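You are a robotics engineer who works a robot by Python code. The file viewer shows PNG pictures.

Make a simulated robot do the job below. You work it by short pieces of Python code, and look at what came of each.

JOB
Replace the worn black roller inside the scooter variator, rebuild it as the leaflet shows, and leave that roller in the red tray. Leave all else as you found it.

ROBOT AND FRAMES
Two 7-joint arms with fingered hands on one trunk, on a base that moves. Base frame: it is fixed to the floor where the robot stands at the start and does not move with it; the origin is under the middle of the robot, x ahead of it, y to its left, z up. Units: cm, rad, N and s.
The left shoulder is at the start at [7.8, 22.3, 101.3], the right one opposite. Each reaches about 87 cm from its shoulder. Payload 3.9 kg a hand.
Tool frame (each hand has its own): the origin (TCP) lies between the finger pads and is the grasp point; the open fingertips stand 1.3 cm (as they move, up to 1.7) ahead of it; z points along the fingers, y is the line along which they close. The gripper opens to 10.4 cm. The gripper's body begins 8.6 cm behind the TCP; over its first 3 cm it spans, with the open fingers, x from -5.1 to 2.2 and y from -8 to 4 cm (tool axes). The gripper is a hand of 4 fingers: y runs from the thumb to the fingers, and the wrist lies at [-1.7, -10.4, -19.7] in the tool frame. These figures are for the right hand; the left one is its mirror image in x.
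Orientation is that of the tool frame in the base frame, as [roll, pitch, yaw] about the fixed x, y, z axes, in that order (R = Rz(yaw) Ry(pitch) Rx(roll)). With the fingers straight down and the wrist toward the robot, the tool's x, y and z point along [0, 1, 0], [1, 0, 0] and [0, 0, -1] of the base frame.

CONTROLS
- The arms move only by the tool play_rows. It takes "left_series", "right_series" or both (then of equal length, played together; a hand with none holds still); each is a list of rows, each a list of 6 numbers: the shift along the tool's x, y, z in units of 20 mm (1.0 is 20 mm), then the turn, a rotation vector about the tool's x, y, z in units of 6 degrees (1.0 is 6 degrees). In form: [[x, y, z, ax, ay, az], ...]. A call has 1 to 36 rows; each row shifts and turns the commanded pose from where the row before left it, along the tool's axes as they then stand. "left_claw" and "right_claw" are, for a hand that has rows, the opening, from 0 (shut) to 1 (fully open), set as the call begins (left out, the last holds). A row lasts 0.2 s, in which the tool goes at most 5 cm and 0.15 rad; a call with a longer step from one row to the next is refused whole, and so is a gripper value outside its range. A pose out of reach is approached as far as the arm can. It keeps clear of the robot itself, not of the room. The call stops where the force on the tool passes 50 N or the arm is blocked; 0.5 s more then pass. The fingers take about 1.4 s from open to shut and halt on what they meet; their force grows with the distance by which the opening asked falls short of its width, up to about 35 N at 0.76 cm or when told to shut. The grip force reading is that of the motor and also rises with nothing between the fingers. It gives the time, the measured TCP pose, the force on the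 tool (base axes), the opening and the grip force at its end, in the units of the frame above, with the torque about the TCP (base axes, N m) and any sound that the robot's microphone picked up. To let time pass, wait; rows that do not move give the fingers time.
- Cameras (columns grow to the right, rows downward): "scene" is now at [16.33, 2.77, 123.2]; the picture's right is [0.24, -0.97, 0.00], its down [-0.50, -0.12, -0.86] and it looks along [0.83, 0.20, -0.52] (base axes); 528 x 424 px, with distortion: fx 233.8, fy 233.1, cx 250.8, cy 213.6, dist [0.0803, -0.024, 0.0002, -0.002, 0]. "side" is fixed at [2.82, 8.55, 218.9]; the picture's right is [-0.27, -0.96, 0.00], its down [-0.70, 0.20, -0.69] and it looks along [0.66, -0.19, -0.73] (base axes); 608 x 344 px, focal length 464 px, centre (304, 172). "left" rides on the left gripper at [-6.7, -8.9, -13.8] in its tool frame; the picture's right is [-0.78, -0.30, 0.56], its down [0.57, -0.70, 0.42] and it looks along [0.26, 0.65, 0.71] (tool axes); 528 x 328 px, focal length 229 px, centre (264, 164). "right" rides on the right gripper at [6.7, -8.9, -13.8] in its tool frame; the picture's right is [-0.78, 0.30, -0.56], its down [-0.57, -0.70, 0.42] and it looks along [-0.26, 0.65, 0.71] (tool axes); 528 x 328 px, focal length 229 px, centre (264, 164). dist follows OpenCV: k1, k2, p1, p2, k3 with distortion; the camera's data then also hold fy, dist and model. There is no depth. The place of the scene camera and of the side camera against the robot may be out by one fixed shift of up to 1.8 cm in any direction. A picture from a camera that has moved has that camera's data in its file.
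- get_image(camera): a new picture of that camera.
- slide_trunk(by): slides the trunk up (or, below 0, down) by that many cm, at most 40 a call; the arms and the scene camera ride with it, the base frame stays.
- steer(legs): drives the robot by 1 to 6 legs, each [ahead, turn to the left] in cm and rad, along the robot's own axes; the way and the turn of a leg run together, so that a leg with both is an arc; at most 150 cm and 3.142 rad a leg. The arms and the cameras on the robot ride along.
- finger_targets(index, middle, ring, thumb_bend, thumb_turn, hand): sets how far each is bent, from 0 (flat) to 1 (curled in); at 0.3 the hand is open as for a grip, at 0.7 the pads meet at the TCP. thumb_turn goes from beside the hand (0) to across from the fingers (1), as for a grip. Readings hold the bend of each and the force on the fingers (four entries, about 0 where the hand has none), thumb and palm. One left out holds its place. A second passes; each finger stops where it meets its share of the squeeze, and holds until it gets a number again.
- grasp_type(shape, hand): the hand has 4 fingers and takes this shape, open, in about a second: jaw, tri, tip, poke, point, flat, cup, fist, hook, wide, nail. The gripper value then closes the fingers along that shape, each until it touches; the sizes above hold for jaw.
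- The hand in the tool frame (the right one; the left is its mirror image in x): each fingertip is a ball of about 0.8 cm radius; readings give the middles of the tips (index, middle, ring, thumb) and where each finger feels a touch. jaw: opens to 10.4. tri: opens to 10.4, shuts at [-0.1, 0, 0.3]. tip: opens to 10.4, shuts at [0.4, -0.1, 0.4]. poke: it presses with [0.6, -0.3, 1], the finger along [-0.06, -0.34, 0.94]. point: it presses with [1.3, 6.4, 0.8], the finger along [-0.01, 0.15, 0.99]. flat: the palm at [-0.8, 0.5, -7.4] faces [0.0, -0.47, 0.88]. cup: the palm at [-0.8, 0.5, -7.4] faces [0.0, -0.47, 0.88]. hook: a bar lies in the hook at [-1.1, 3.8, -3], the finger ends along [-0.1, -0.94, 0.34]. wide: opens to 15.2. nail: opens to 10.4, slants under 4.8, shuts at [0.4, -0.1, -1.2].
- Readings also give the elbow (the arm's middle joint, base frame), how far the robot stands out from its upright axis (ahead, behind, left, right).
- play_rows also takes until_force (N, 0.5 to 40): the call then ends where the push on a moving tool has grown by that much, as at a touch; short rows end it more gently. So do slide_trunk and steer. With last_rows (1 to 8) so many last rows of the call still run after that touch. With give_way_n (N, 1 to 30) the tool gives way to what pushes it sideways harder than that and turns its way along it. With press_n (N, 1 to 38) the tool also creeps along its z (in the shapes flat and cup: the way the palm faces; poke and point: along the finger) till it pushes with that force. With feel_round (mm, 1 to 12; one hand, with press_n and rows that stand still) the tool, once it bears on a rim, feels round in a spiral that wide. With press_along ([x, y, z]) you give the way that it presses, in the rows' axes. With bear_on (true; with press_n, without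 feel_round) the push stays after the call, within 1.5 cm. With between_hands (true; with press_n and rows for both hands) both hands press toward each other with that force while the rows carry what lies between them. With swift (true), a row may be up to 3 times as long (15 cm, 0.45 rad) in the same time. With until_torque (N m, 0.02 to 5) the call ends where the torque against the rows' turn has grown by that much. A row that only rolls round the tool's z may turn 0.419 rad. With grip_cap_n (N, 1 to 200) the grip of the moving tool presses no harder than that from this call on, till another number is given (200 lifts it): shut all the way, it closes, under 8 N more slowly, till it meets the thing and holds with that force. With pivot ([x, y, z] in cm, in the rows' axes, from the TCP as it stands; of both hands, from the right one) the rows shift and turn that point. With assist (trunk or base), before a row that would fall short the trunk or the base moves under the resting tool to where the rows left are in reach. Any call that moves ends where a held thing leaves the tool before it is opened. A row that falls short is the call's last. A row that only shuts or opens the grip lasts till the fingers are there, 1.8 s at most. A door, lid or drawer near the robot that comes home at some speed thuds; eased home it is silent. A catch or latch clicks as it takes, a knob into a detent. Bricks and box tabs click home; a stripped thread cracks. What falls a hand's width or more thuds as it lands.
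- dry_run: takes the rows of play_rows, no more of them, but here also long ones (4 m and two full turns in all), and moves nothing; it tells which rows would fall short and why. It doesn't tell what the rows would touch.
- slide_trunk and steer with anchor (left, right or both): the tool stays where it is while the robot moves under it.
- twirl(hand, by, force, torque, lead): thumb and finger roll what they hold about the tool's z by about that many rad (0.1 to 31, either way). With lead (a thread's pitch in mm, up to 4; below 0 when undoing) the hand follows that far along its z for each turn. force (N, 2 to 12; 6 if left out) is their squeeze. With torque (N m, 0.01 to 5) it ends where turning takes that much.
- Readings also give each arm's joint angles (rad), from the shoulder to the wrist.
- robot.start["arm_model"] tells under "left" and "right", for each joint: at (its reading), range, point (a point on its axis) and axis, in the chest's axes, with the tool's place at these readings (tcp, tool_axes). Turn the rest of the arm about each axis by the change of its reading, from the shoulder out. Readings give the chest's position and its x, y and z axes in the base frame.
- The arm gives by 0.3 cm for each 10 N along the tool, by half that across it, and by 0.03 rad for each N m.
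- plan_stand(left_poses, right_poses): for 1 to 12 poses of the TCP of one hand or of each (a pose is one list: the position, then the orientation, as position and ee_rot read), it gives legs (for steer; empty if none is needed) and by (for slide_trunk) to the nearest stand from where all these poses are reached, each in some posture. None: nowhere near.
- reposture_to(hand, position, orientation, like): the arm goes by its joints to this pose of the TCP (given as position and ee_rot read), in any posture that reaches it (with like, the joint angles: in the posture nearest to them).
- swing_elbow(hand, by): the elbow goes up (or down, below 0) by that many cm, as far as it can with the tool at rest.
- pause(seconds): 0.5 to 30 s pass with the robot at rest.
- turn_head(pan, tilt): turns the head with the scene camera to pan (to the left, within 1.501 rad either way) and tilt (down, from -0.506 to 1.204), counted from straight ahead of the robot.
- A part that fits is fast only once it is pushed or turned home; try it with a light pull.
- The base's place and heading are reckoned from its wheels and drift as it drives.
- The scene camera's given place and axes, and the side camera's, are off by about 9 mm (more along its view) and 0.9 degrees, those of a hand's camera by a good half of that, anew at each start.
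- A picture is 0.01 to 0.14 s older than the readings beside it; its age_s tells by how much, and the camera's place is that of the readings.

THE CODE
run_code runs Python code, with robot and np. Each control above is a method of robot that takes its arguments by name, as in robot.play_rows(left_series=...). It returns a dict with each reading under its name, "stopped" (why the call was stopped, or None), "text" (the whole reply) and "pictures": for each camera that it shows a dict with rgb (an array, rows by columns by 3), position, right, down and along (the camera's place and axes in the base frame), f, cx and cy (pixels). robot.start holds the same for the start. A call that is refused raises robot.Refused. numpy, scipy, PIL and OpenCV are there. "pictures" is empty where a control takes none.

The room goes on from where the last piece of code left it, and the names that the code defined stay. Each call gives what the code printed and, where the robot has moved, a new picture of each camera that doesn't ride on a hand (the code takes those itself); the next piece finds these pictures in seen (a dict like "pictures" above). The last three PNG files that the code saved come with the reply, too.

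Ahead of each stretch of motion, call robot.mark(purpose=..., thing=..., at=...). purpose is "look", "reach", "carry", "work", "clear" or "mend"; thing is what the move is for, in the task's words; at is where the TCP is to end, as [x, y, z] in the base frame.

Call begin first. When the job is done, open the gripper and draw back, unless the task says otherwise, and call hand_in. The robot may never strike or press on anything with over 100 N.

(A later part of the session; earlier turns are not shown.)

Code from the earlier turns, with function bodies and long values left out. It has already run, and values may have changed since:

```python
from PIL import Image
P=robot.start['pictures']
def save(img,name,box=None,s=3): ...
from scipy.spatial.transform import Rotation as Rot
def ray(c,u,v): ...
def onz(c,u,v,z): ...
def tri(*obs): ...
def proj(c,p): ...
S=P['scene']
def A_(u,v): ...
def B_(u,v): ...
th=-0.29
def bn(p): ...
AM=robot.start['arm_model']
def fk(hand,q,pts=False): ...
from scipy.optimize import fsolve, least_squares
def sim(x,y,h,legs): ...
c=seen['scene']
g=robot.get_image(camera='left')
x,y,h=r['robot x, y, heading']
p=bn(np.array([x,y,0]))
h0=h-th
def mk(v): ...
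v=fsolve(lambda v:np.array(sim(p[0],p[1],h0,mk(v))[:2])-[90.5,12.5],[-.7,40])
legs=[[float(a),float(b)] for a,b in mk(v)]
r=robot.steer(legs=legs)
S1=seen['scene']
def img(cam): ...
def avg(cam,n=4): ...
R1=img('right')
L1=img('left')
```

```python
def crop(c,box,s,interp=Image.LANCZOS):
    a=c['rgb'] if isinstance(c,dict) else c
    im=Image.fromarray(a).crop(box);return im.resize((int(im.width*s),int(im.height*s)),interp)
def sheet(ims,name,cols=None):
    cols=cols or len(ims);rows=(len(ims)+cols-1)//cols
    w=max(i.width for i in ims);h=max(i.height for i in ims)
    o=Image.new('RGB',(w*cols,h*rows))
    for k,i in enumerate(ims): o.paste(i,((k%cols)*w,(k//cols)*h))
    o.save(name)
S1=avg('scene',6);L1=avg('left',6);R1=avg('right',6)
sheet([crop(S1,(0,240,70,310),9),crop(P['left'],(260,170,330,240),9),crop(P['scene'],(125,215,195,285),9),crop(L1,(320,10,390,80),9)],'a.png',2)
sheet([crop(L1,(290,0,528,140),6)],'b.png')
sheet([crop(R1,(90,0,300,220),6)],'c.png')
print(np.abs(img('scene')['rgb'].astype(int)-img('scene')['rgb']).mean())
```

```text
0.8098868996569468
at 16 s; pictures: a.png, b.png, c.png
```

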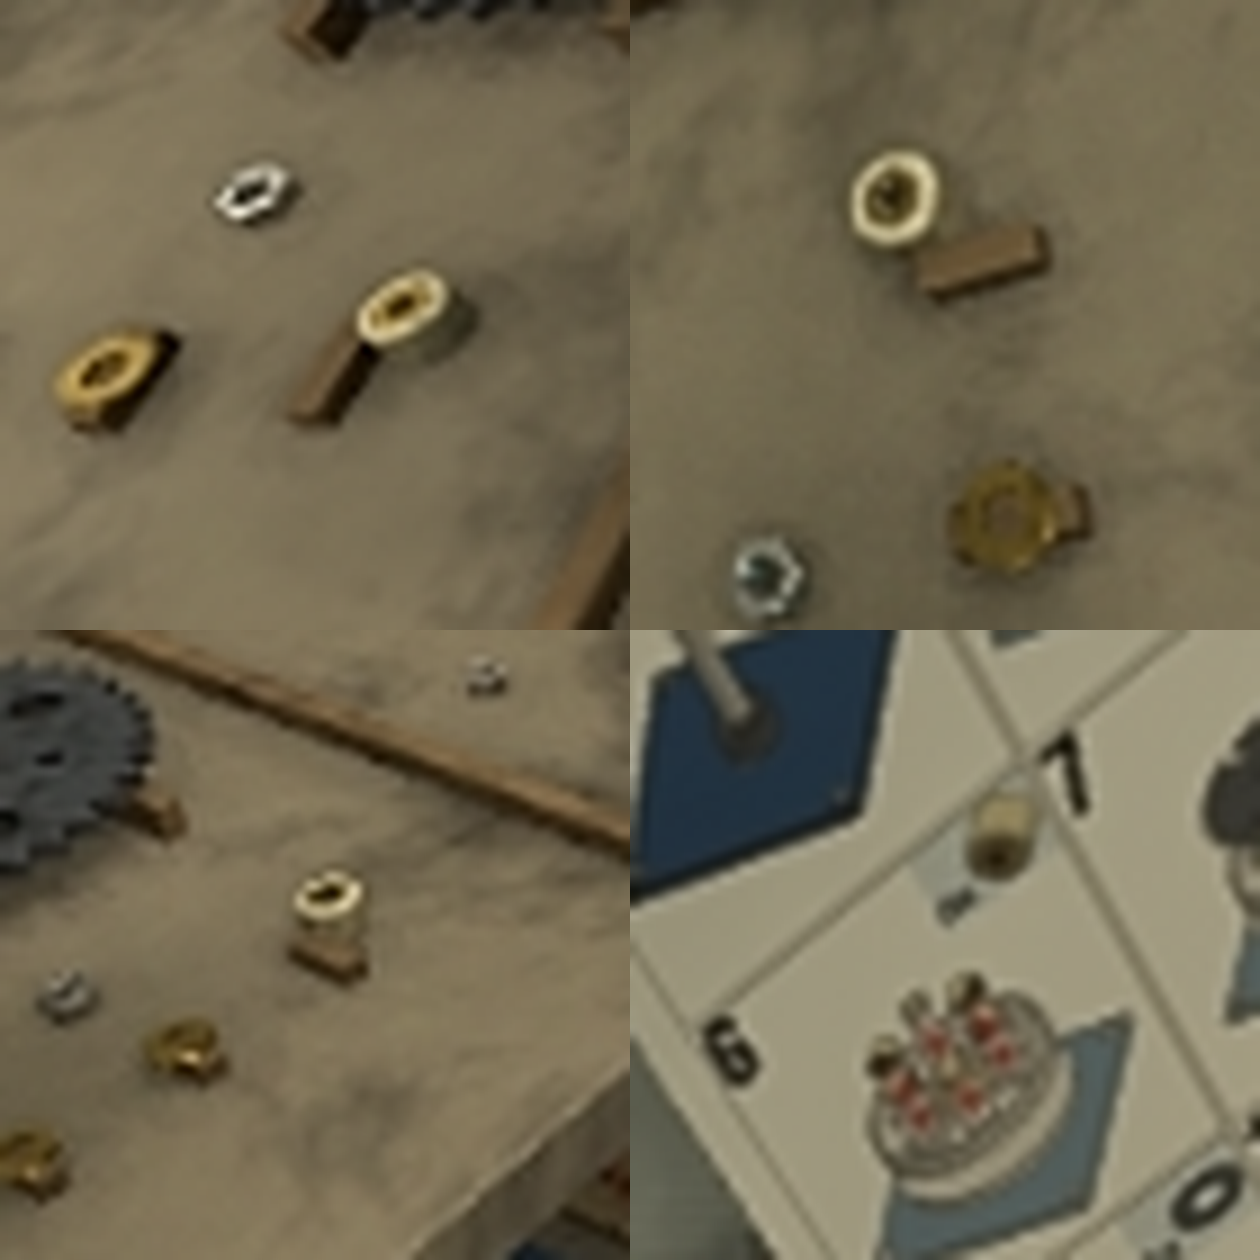

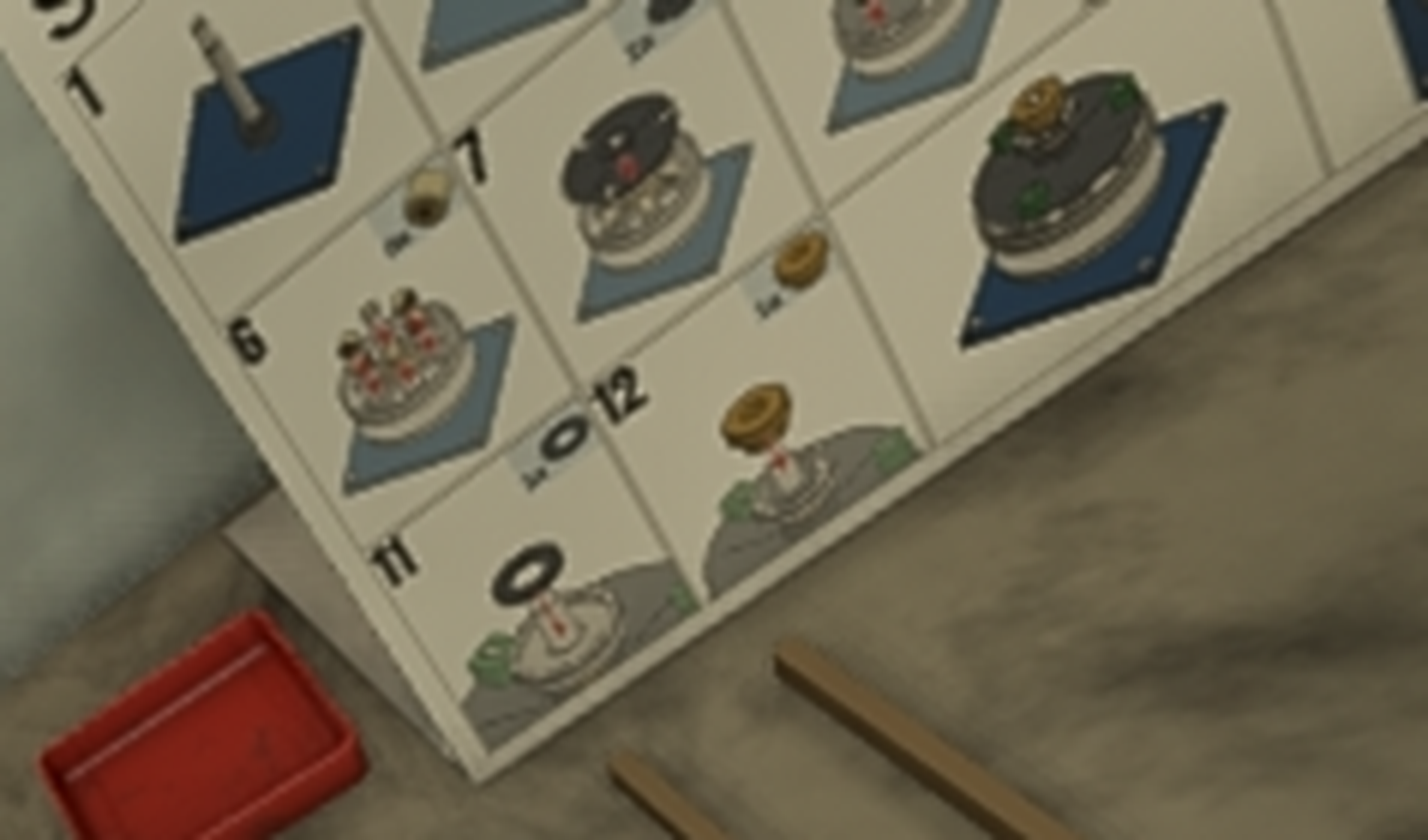

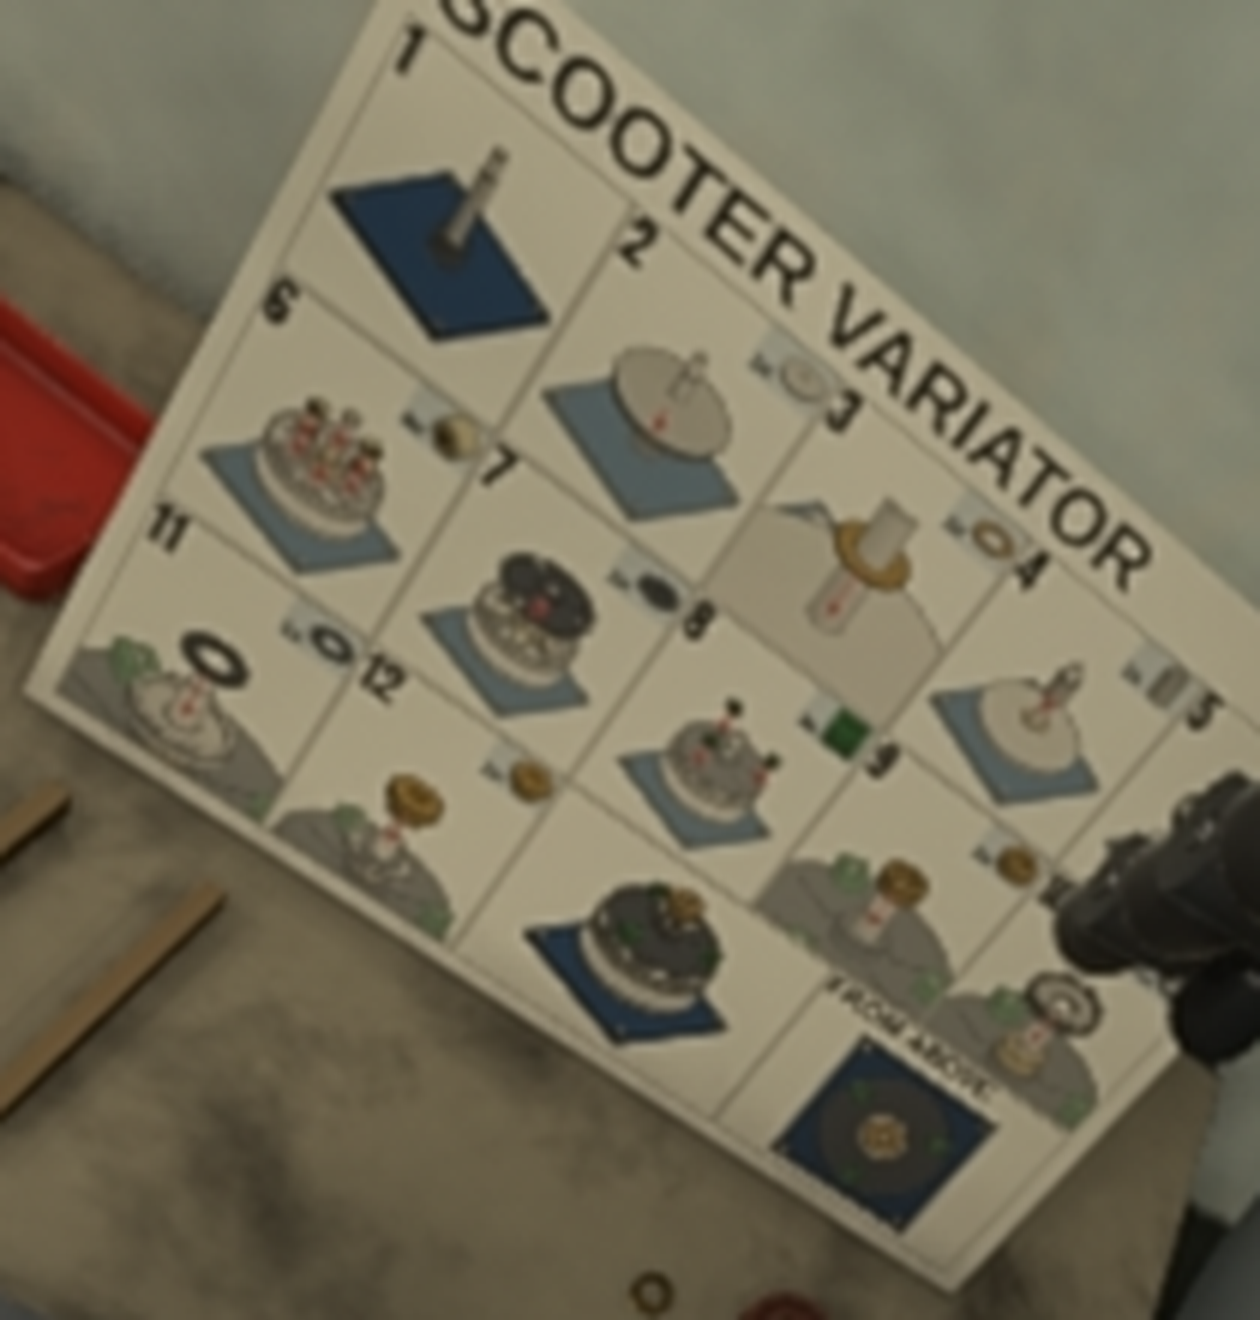

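```python
H=1.241;O=np.array([89.23,-13.43,0])
W=np.array([[np.sin(H),-np.cos(H),0],[np.cos(H),np.sin(H),0],[0,0,1]]).T  # local->base
def toL(p): return (np.array(p)-O)@W
def toB(p): return O+W@np.array(p,float)
def loc(c):
    d=dict(c);d['position']=toL(c['position'])
    for k in('right','down','along'): d[k]=np.array(c[k])@W
    return d
from PIL import ImageDraw
def gcrop(c,box,s,step=10,marks=None):
    im=crop(c,box,s,Image.BICUBIC);d=ImageDraw.Draw(im)
    for x in range((box[0]//step+1)*step,box[2],step):
        X=(x-box[0]+.5)*s;d.line([X,0,X,8],fill=(255,255,0));d.text((X+2,8),str(x),fill=(255,255,0))
    for y in range((box[1]//step+1)*step,box[3],step):
        Y=(y-box[1]+.5)*s;d.line([0,Y,8,Y],fill=(255,255,0));d.text((10,Y-5),str(y),fill=(255,255,0))
    if marks is not None:
        for m in marks:
            X,Y=(m[0]-box[0]+.5)*s,(m[1]-box[1]+.5)*s;d.ellipse([X-1.5,Y-1.5,X+1.5,Y+1.5],fill=(255,0,255))
    return im
sheet([gcrop(S1,(190,210,280,300),12)],'a.png')
sheet([gcrop(R1,(0,190,140,328),8)],'b.png')
sheet([gcrop(P['left'],(220,10,300,100),12)],'c.png')
st=r
print(st['left_position'],toL(st['left_position']),toL(st['right_position']))
```

```text
[69.96, 43.94, 112.84] [-36.81  48.04 112.84] [  7.92  49.97 120.23]
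at 16 s; pictures: a.png, b.png, c.png
```

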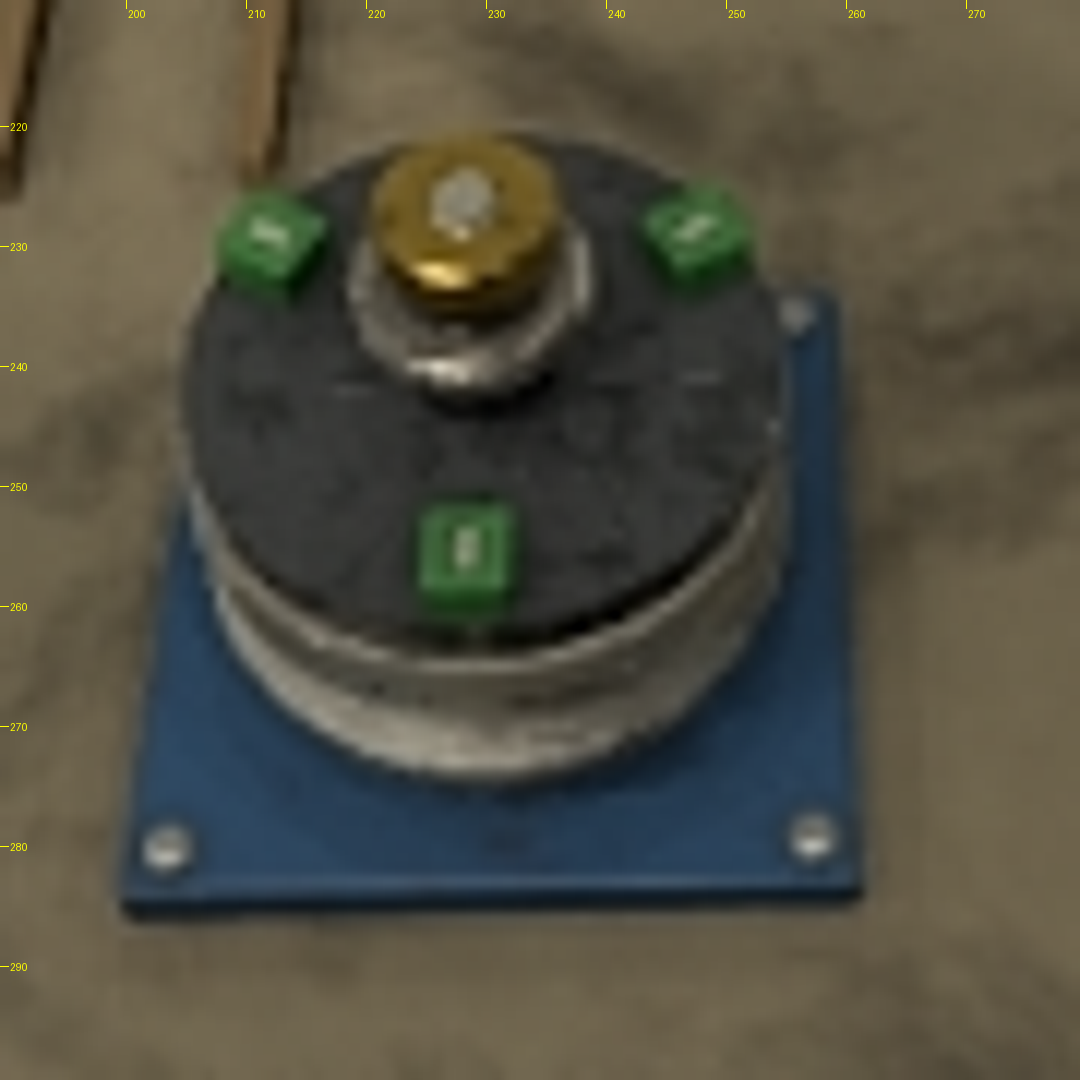

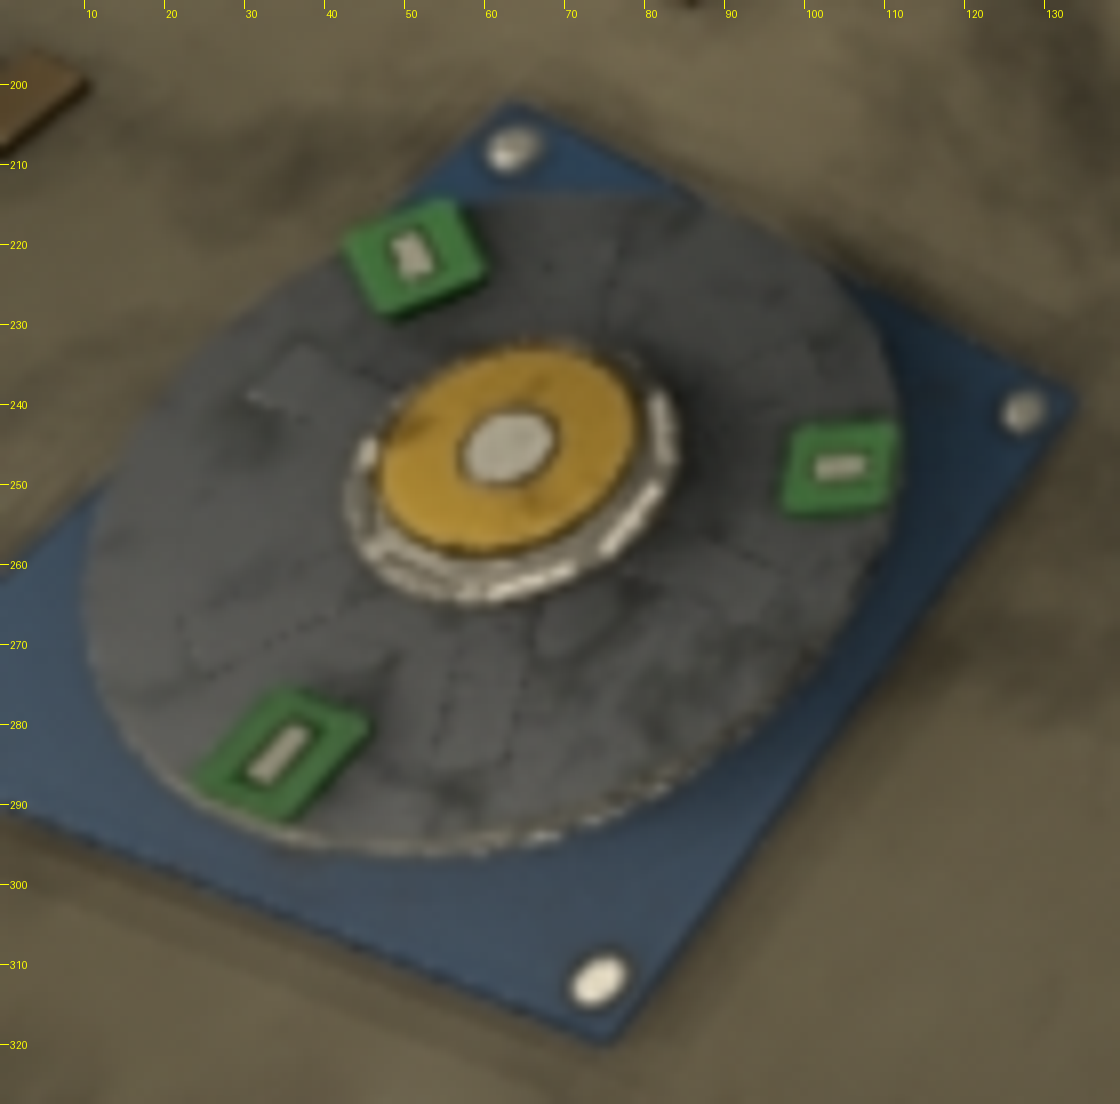

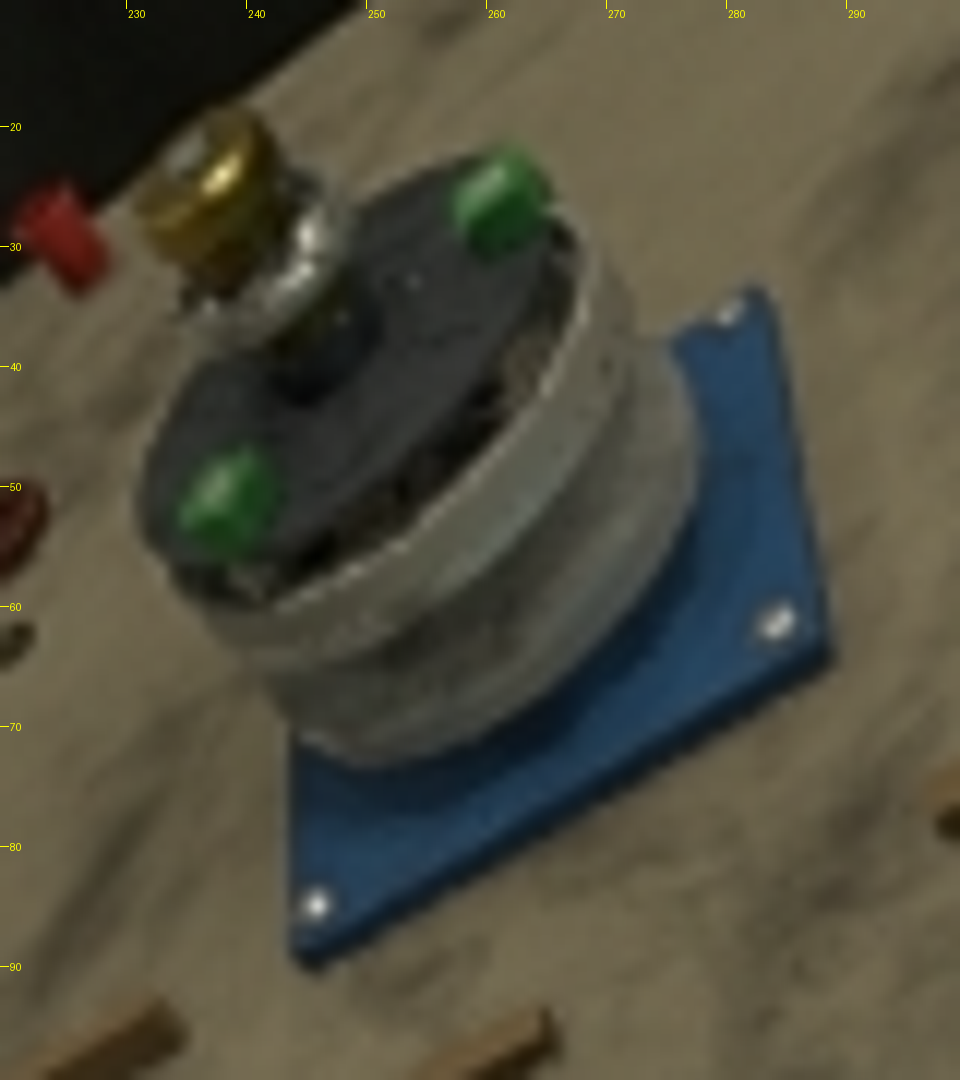

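```python
V={'S1':('scene',loc(S1)),'R1':('right',loc(R1)),'L1':('left',loc(L1))}
sheet([gcrop(S1,(100,150,240,320),7)],'a.png')
sheet([gcrop(L1,(290,90,528,328),5.5)],'b.png')
sheet([gcrop(R1,(0,30,240,240),5.5)],'c.png')
OB={'shaft':{'S1':(228.0,226.2),'R1':(63.1,245.2)},'pA':{'S1':(228.3,255.0),'R1':(34.2,283.7)},'pB':{'S1':(211.8,229.0),'R1':(50.9,221.3)},'pC':{'S1':(247.2,228.3),'R1':(104.4,247.7)},'FR':{'S1':(257.2,279.2),'R1':(74.3,311.9)},'BR':{'S1':(255.6,235.6),'R1':(127.3,240.8)},'BL':{'R1':(63.6,207.9),'L1':(499.6,163.5)}}
for k,o in OB.items(): print(k,tri(*[(V[n][1],*uv) for n,uv in o.items()]))
```

```text
shaft (array([-4.91, 45.09, 93.7 ]), [0.4, 0.4])
pA (array([-4.84, 40.45, 90.  ]), [0.44, 0.44])
pB (array([-9.  , 47.44, 89.72]), [0.38, 0.38])
pC (array([-0.96, 47.44, 89.9 ]), [0.35, 0.35])
FR (array([ 1.22, 39.09, 81.77]), [0.46, 0.46])
BR (array([ 1.11, 51.32, 81.75]), [0.36, 0.36])
BL (array([-11.38,  51.21,  81.81]), [0.08, 0.08])
at 16 s; pictures: a.png, b.png, c.png
```

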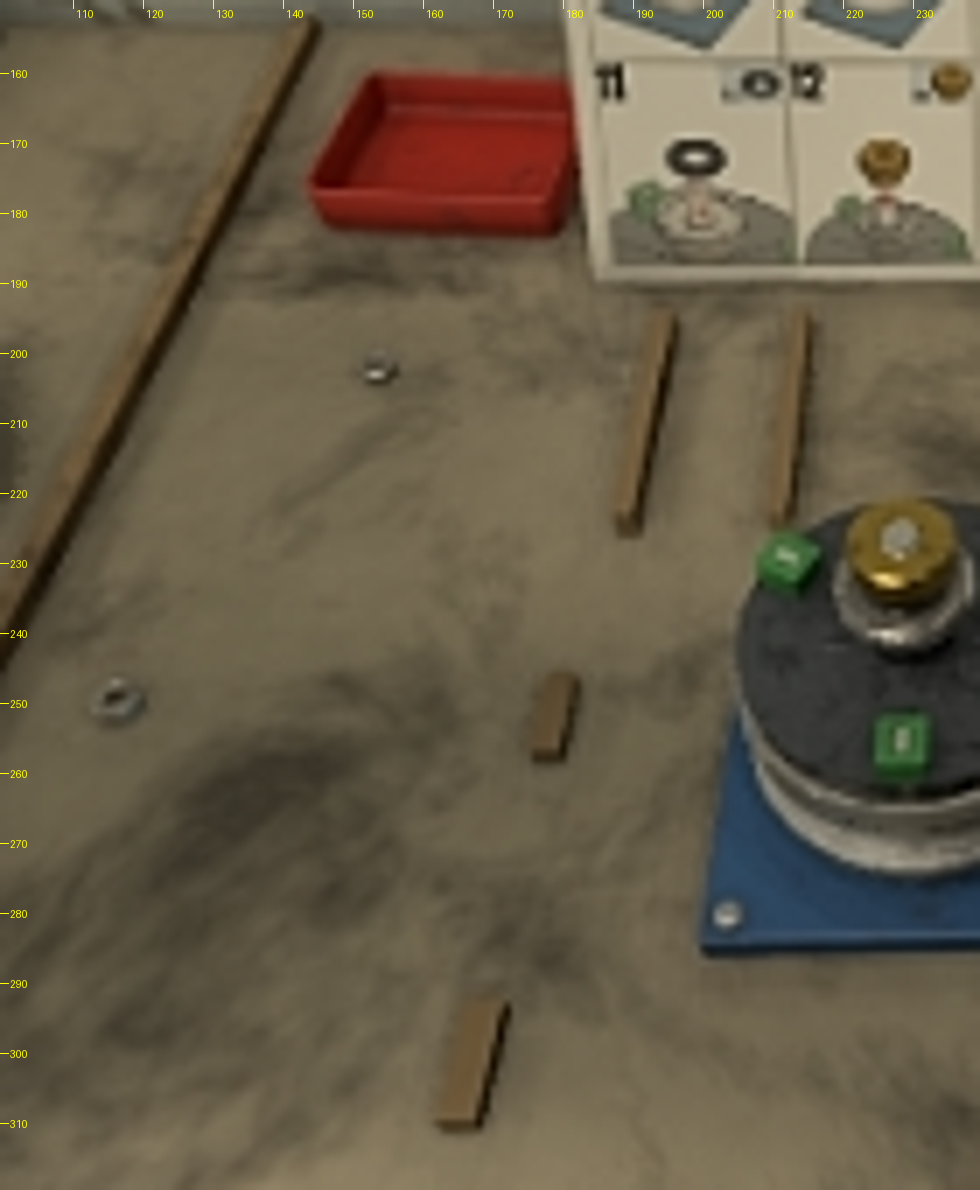

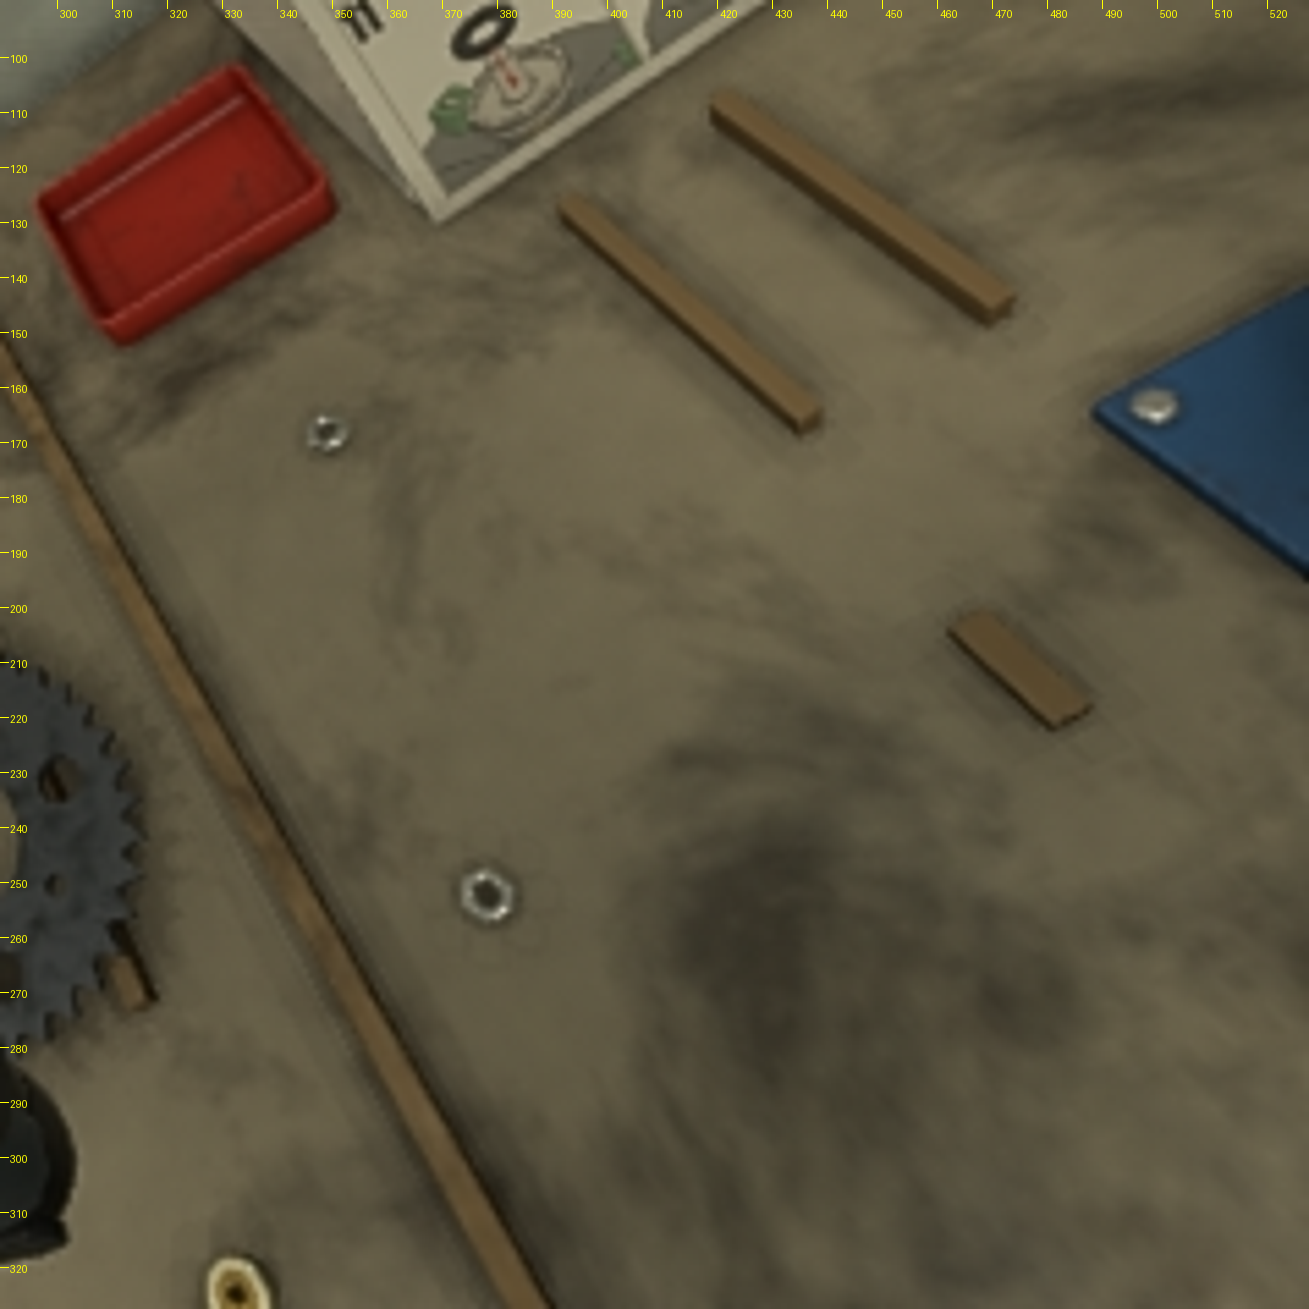

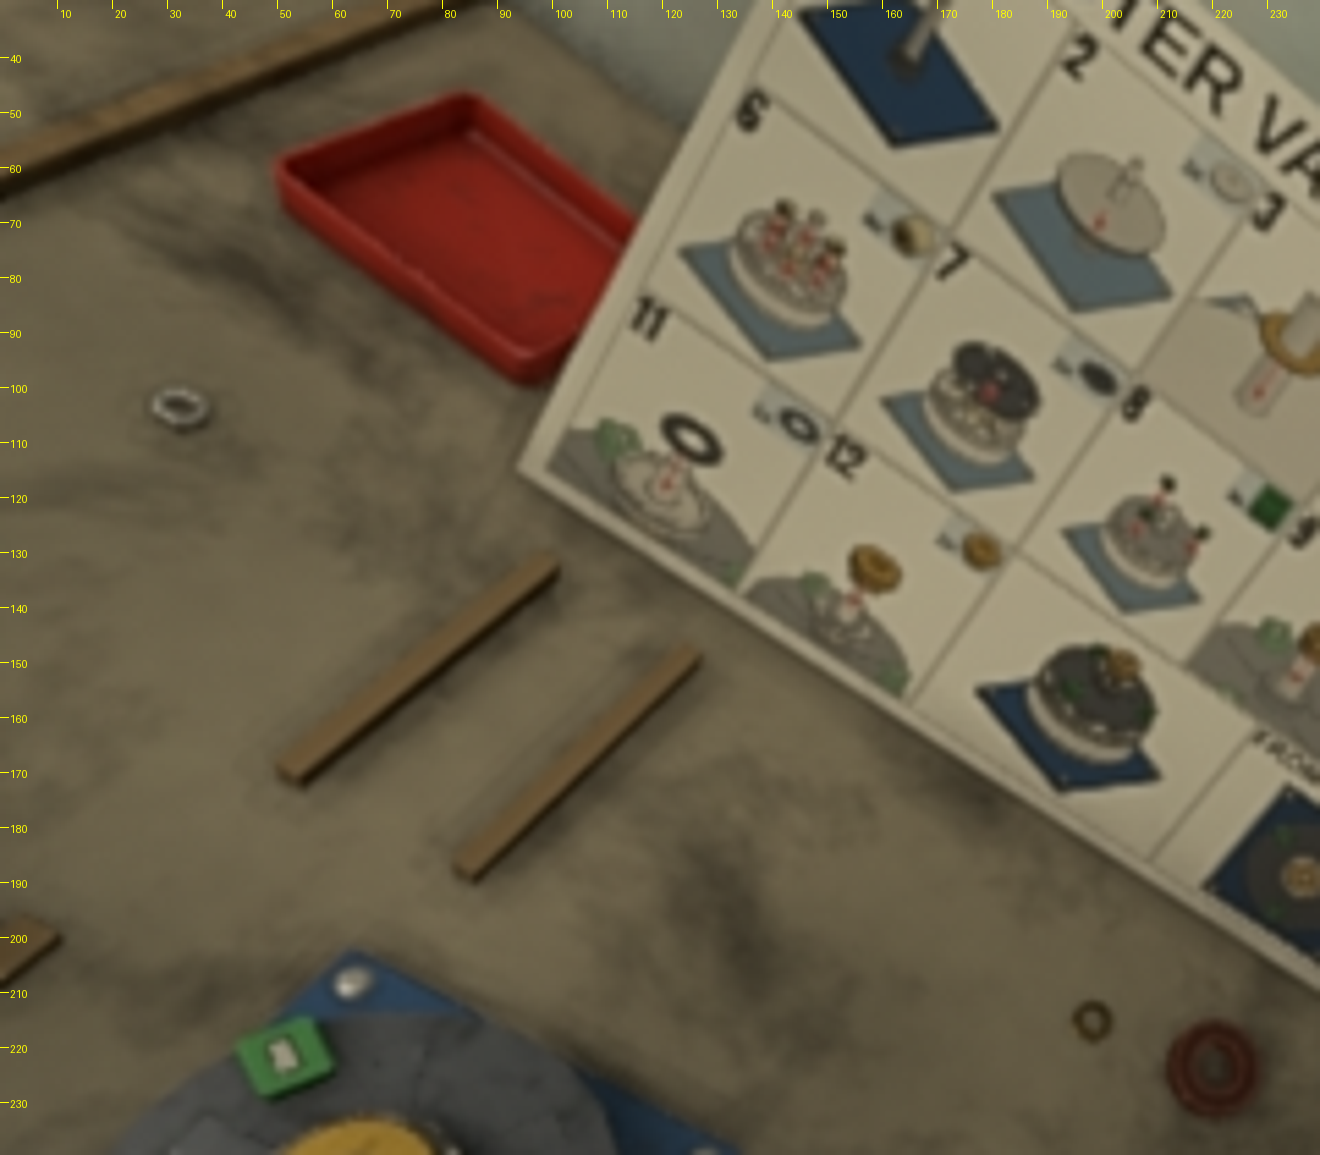

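```python
R0=np.array([[-1,0,0],[0,1,0],[0,0,-1.]]).T
def RR(yaw=0,pitch=0,roll=0):
    return (Rot.from_euler('z',yaw,degrees=True)*Rot.from_euler('x',pitch,degrees=True)*Rot.from_euler('y',roll,degrees=True)).as_matrix()@R0
def meas(h,s=None):
    s=s or st
    return toL(s[h+'_position']),W.T@Rot.from_euler('xyz',s[h+'_ee_rot']).as_matrix()
CMD={h:meas(h) for h in('left','right')}
def path(start,wps,n=None,v=3.5,w=0.11,ease=True):
    ps=[np.array(start[0],float)]+[np.array(p,float) for p,R in wps];Rs=[start[1]]+[R for p,R in wps]
    seg=[max(np.linalg.norm(ps[i+1]-ps[i])/v,Rot.from_matrix(Rs[i].T@Rs[i+1]).magnitude()/w,1e-6) for i in range(len(wps))]
    T=np.r_[0,np.cumsum(seg)]
    if n is None: n=max(1,int(np.ceil(T[-1]*(1.2 if ease else 1)-1e-6)))
    s=np.linspace(0,1,n+1)[1:]
    if ease and n>2:
        a=0.18;vm=1/(1-a)
        s=np.where(s<a,vm*s*s/(2*a),np.where(s>1-a,1-vm*(1-s)**2/(2*a),vm*(s-a/2)))
    out=[]
    for t in s*T[-1]:
        i=min(np.searchsorted(T,t,side='right')-1,len(seg)-1);f=min(1,(t-T[i])/seg[i])
        out.append((ps[i]+f*(ps[i+1]-ps[i]),Rs[i]@Rot.from_rotvec(f*Rot.from_matrix(Rs[i].T@Rs[i+1]).as_rotvec()).as_matrix()))
    return out
def rows_of(start,poses):
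    p,R=start;rows=[]
    for q,Q in poses:
        rows.append([float(x) for x in np.r_[R.T@(q-p)/2.0,Rot.from_matrix(R.T@Q).as_rotvec()/np.radians(6)]]);p,R=q,Q
    return rows
def ypr(R):
    return Rot.from_matrix(R@R0.T).as_euler('ZXY',degrees=True)
def show(h='left',s=None):
    s=s or st;p,R=meas(h,s)
    print(h,'t',s['time'],'p',p,'ypr',ypr(R),'cmd-meas',CMD[h][0]-p,'F',np.array(s[h+'_contact_force'])@W,'M',np.array(s[h+'_moment'])@W,'w',s[h+'_grip_width'],'g',s[h+'_grasp_force'],'ff',s[h+'_finger forces'],'stop',s['stopped'])
    ex=[l for l in s['text'].split('\n') if not any(l.startswith(k) for k in('time','left_','right_','trunk','robot x','stands','chest','head','stops so'))]
    if ex: print('   ',ex)
def tips(h='left',s=None):
    s=s or st;p,R=meas(h,s);return p+np.array(s[h+'_fingertips'])@R.T
def plan(left=None,right=None,n=None,hold=0,**k):
    ws={h:w for h,w in(('left',left),('right',right)) if w}
    n=n or max(len(path(CMD[h],w,**k)) for h,w in ws.items())
    ps={h:path(CMD[h],w,n=n,**k) for h,w in ws.items()}
    return {h+'_series':rows_of(CMD[h],p)+[[0.]*6]*hold for h,p in ps.items()},{h:p[-1] for h,p in ps.items()}
def dry(left=None,right=None,**k):
    a,e=plan(left,right,**k);print(len(list(a.values())[0]),robot.dry_run(**a)['text'])
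def go(left=None,right=None,n=None,v=3.5,w=0.11,ease=True,hold=0,quiet=False,**kw):
    global st
    a,e=plan(left,right,n=n,v=v,w=w,ease=ease,hold=hold)
    st=robot.play_rows(**a,**kw)
    for h in e:
        CMD[h]=e[h]
        if st['stopped'] or 'press_n' in kw or 'give_way_n' in kw: CMD[h]=meas(h)
        if not quiet: show(h)
    return st
def mark(purpose,thing,p): robot.mark(purpose=purpose,thing=thing,at=[round(float(x),1) for x in toB(p)])
Rr=RR(65,25);pr=np.array([20,42,100.])-Rr@np.array([6.7,-8.9,-13.8]);print(pr)
def camat(h,p,R):
    c=V['R1' if h=='right' else 'L1'][1];p0,Q=meas(h,r);d=dict(c)
    d['position']=p+R@Q.T@(c['position']-p0)
    for k in('right','down','along'): d[k]=R@Q.T@c[k]
    return d
print(proj(camat('right',pr,Rr),[[-5,45,93.7],[-5,45,100],[-5,40,88],[-5,50,88],[-18,47,81],[-18,35,81],[-14,62,81]]))
print(proj(camat('left',np.array([-8,45,102.]),RR()),[[-5,45,93.7],[-5,40,90],[-1,47,90],[1,39,82]]))
dry(left=[([-8,45,102],RR())],right=[([14,52,106],RR(35,12)),(pr,Rr)])
```

```text
[10.24 53.95 91.25]
[[167.18  48.22]
 [202.24 -16.65]
 [ 83.64  67.88]
 [185.96 117.54]
 [141.69 100.68]
 [ 43.6   54.25]
 [223.41 149.87]]
[[332.3  217.68]
 [371.13 272.03]
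 [365.73 192.46]
 [441.26 263.17]]
14 right hand would fall short: row 8, 9, 10, 11, 12, 13 (row 8: joint 7 at its end (1 is at the shoulder); short by 0.3 cm and 0.017 rad; another posture of the arm reaches the last pose; with assist the robot looks for a place from which the rows are in reach)
left fingertips at the last pose, as now bent (base frame): [[99.3, 37.0, 101.8], [97.2, 37.9, 101.7], [94.9, 38.6, 102.1], [94.3, 26.1, 102.0]]
right fingertips at the last pose, as now bent (base frame): [[111.5, 37.4, 93.5], [113.0, 39.1, 93.4], [114.7, 40.8, 93.8], [120.1, 30.7, 88.6]]
at 16 s; pictures: scene, side
```

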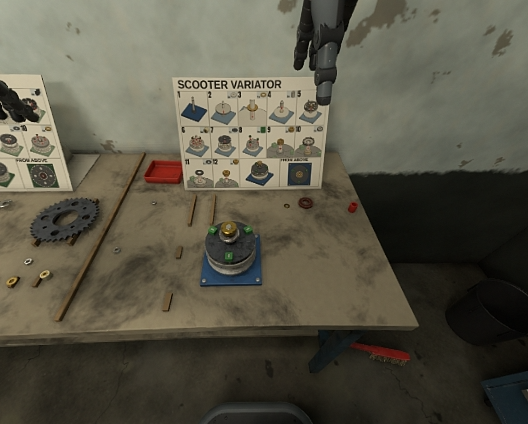

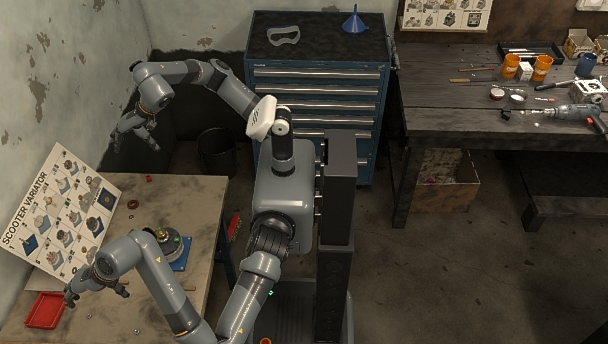

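```python
def chest(s=None):
    s=s or st;return toL(s['chest position']),W.T@np.array(s['chest axes']).T
def ik(h,p,R,q0,reg=0.02):
    cp,cR=chest();pc=cR.T@(np.array(p)-cp);Rc=cR.T@R;lo,hi=np.array(AM[h]['range']).T;q0=np.clip(q0,lo+.02,hi-.02)
    def f(q):
        T,Q=fk(h,q);return np.r_[T-pc,30*Rot.from_matrix(Q.T@Rc).as_rotvec(),reg*(q-q0),0.15*((q-(lo+hi)/2)/((hi-lo)/2))**3]
    s=least_squares(f,q0,bounds=(lo,hi));e=np.linalg.norm(f(s.x)[:6])
    pts=cp+fk(h,s.x,True)[2]@cR.T
    return s.x,e,np.min(np.minimum(s.x-lo,hi-s.x)),pts[3]
rng=np.random.default_rng(0)
def iks(h,p,R,n=15):
    lo,hi=np.array(AM[h]['range']).T;res=[]
    for i in range(n):
        q,e,m,el=ik(h,p,R,rng.uniform(lo,hi))
        if e<0.1 and not any(np.abs(q-o[0]).max()<0.4 for o in res): res.append((q,m,el))
    for o in sorted(res,key=lambda o:-o[1]): print('  ',o[0],round(o[1],2),o[2])
for yaw,pit,rol,cam in[(65,25,0,(20,42,100)),(55,32,0,(19,37,100)),(45,32,0,(17,32,100)),(60,30,-20,(20,41,100)),(60,30,20,(20,41,100))]:
    Rr=RR(yaw,pit,rol);pr=np.array(cam)-Rr@np.array([6.7,-8.9,-13.8]);print(yaw,pit,rol,pr,proj(camat('right',pr,Rr),[[-5,45,93.7],[-5,45,99],[-18,35,81]]).tolist())
    print(' cont',ik('right',pr,Rr,np.array(st['right_joint angles'])));iks('right',pr,Rr)
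for p,y in[((-5,45,93),0),((-5,40,90),-90),((-1,47,90),30),((-9,47,90),-30),((-18,35,81),0),((-45,41,82),0),((-27,77,84),0)]:
    print(p,y,ik('left',p,RR(y),np.array(st['left_joint angles'])))
```

```text
65 25 0 [10.24 53.95 91.25] [[167.18366442444997, 48.22306747070864], [196.1165965957205, -5.3261348068904795], [43.59918285719047, 54.2452182967874]]
 cont (array([ 2.  ,  1.23, -2.3 ,  1.84, -2.55, -0.43, -2.  ]), np.float64(0.0010249347044067251), np.float64(0.266177512357332), array([ 40.82,  27.06, 128.36]))
   [ 0.71  1.31 -0.98  1.82 -0.78  0.5   1.96] 0.7 [ 48.13  21.09 108.8 ]
   [ 1.08  1.42 -1.48  1.92 -0.24  0.34  1.53] 0.59 [ 48.    22.38 115.  ]
   [ 0.31  0.86 -0.29  2.12  1.44 -0.95 -0.46] 0.4 [43.31 17.93 95.76]
   [ 1.99  1.24 -2.29  1.84 -2.57 -0.43 -1.99] 0.28 [ 40.96  27.   128.24]
   [ 2.16 -0.31  2.57  1.79 -0.84 -1.74 -2.18] 0.0 [  3.62  30.62 122.84]
55 32 0 [10.67 51.01 93.01] [[156.3406855521429, 78.70231453733267], [185.46612399576327, 30.770424369788856], [-6.380805880367234, 78.3759401912392]]
 cont (array([ 1.77,  1.53, -2.04,  2.08, -2.44, -0.22, -2.2 ]), np.float64(0.0012486802477269835), np.float64(0.4177326757390092), array([ 46.7 ,  21.31, 124.45]))
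   [ 1.77  1.53 -2.04  2.07 -2.44 -0.22 -2.21] 0.42 [ 46.68  21.33 124.48]
   [ 0.52  1.47 -0.94  2.11 -0.43  0.15  1.66] 0.4 [ 50.26  16.29 110.82]
   [ 0.04  0.62 -0.13  2.33  1.15 -0.99 -0.35] 0.18 [39.08 11.38 89.69]
   [-1.02  2.46  0.69  1.91 -2.05 -0.43 -2.4 ] 0.11 [ 42.18  21.49 127.9 ]
45 32 0 [11.23 47.25 93.01] [[165.86868263210727, 84.22454062005879], [194.67596596530709, 38.1671742368097], [-26.904682190820665, 80.31310820749484]]
 cont (array([ 0.82,  1.7 , -1.05,  2.29, -2.25,  0.07, -2.48]), np.float64(0.0008709511109236274), np.float64(0.225080981784489), array([ 50.37,  15.1 , 118.3 ]))
   [-0.12  0.36  0.1   2.21 -2.01  1.09  2.49] 0.3 [33.    6.48 86.13]
   [ 0.83  1.7  -1.06  2.29 -2.27  0.07 -2.46] 0.22 [ 50.36  15.12 118.35]
   [ 0.34  1.6  -0.83  2.29 -0.73 -0.08  2.01] 0.22 [ 51.14  13.03 113.11]
   [ 1.89  1.66 -2.15  2.49  2.78  0.29 -1.12] 0.02 [ 48.01  17.48 125.1 ]
60 30 -20 [14.21 57.06 95.2 ] [[84.78091073136795, -33.99366849607205], [137.04882670969778, -85.62587252218637], [-176.28175525667945, -123.46438451358665]]
 cont (array([ 1.67,  1.56, -1.86,  2.03, -2.41, -0.05, -2.47]), np.float64(0.000888422564496803), np.float64(0.4545062663734174), array([ 47.24,  20.78, 123.64]))
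   [ 0.17  0.56  0.04  1.93 -1.92  0.98  2.26] 0.59 [37.68 15.16 89.68]
   [ 0.71  1.51 -1.04  2.03 -0.66  0.04  1.74] 0.49 [ 49.92  17.86 113.13]
   [ 1.68  1.56 -1.87  2.02 -2.39 -0.06 -2.49] 0.47 [ 47.22  20.8  123.67]
   [ 0.69  1.51 -1.06  2.13 -0.1  -0.06  1.16] 0.38 [ 50.03  17.54 113.  ]
   [ 0.14  0.56 -0.12  2.26  0.91 -1.   -0.48] 0.25 [37.34 14.23 89.19]
60 30 20 [ 7.51 50.03 91.24] [[193.59335192243338, 114.5623764234764], [207.8174307274461, 64.46459846512408], [96.01334908067116, 149.83548963795798]]
 cont (array([ 1.84,  1.23, -2.19,  1.8 , -2.56, -0.65, -1.83]), np.float64(0.0007589342144036613), np.float64(0.30208471018101557), array([ 41.52,  28.05, 125.53]))
   [ 0.74  1.3  -1.13  1.84 -0.35  0.58  1.76] 0.67 [ 47.93  21.46 108.7 ]
   [ 0.24  0.69 -0.19  2.07  1.64 -1.11 -0.44] 0.44 [40.08 16.76 92.01]
   [ 1.86  1.22 -2.22  1.79 -2.53 -0.66 -1.84] 0.33 [ 41.24  28.19 125.8 ]
(-5, 45, 93) 0 (array([ 1.07,  1.04, -1.2 ,  2.5 ,  0.69, -1.62,  1.64]), np.float64(0.002120592912721152), np.float64(0.013047258428337205), array([-41.33,  29.79, 109.74]))
(-5, 40, 90) -90 (array([ 0.59,  1.03, -0.64,  2.39,  1.48, -1.24, -0.32]), np.float64(0.001390366022951584), np.float64(0.11898405840590254), array([-44.32,  22.81, 102.25]))
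(-1, 47, 90) 30 (array([ 1.72,  0.77, -1.73,  2.26,  1.09, -1.59,  2.42]), np.float64(0.001149911258300307), np.float64(0.2555013105780328), array([-30.2 ,  35.96, 122.03]))
(-9, 47, 90) -30 (array([ 0.43,  0.93, -0.64,  2.43,  0.68, -1.39,  0.68]), np.float64(0.0014842155485678239), np.float64(0.08513291940596135), array([-43.09,  20.35,  97.85]))
(-18, 35, 81) 0 (array([-0.71, -0.4 , -0.54,  2.51, -0.48, -1.31, -0.2 ]), np.float64(0.725621322124454), np.float64(5.551115123125783e-17), array([-8.13, -6.15, 91.03]))
(-45, 41, 82) 0 (array([-0.45,  0.67,  0.37,  2.26,  0.78, -1.24,  0.06]), np.float64(0.0008043488689106846), np.float64(0.2581972712209297), array([-40.3 ,  -2.83,  92.77]))
(-27, 77, 84) 0 (array([ 0.92,  0.69, -0.74,  1.1 ,  0.77, -1.01,  0.5 ]), np.float64(6.354366561874218e-05), np.float64(0.9978666339770244), array([-34.81,  31.99, 102.58]))
at 16 s; pictures: none, as the robot has not moved
```

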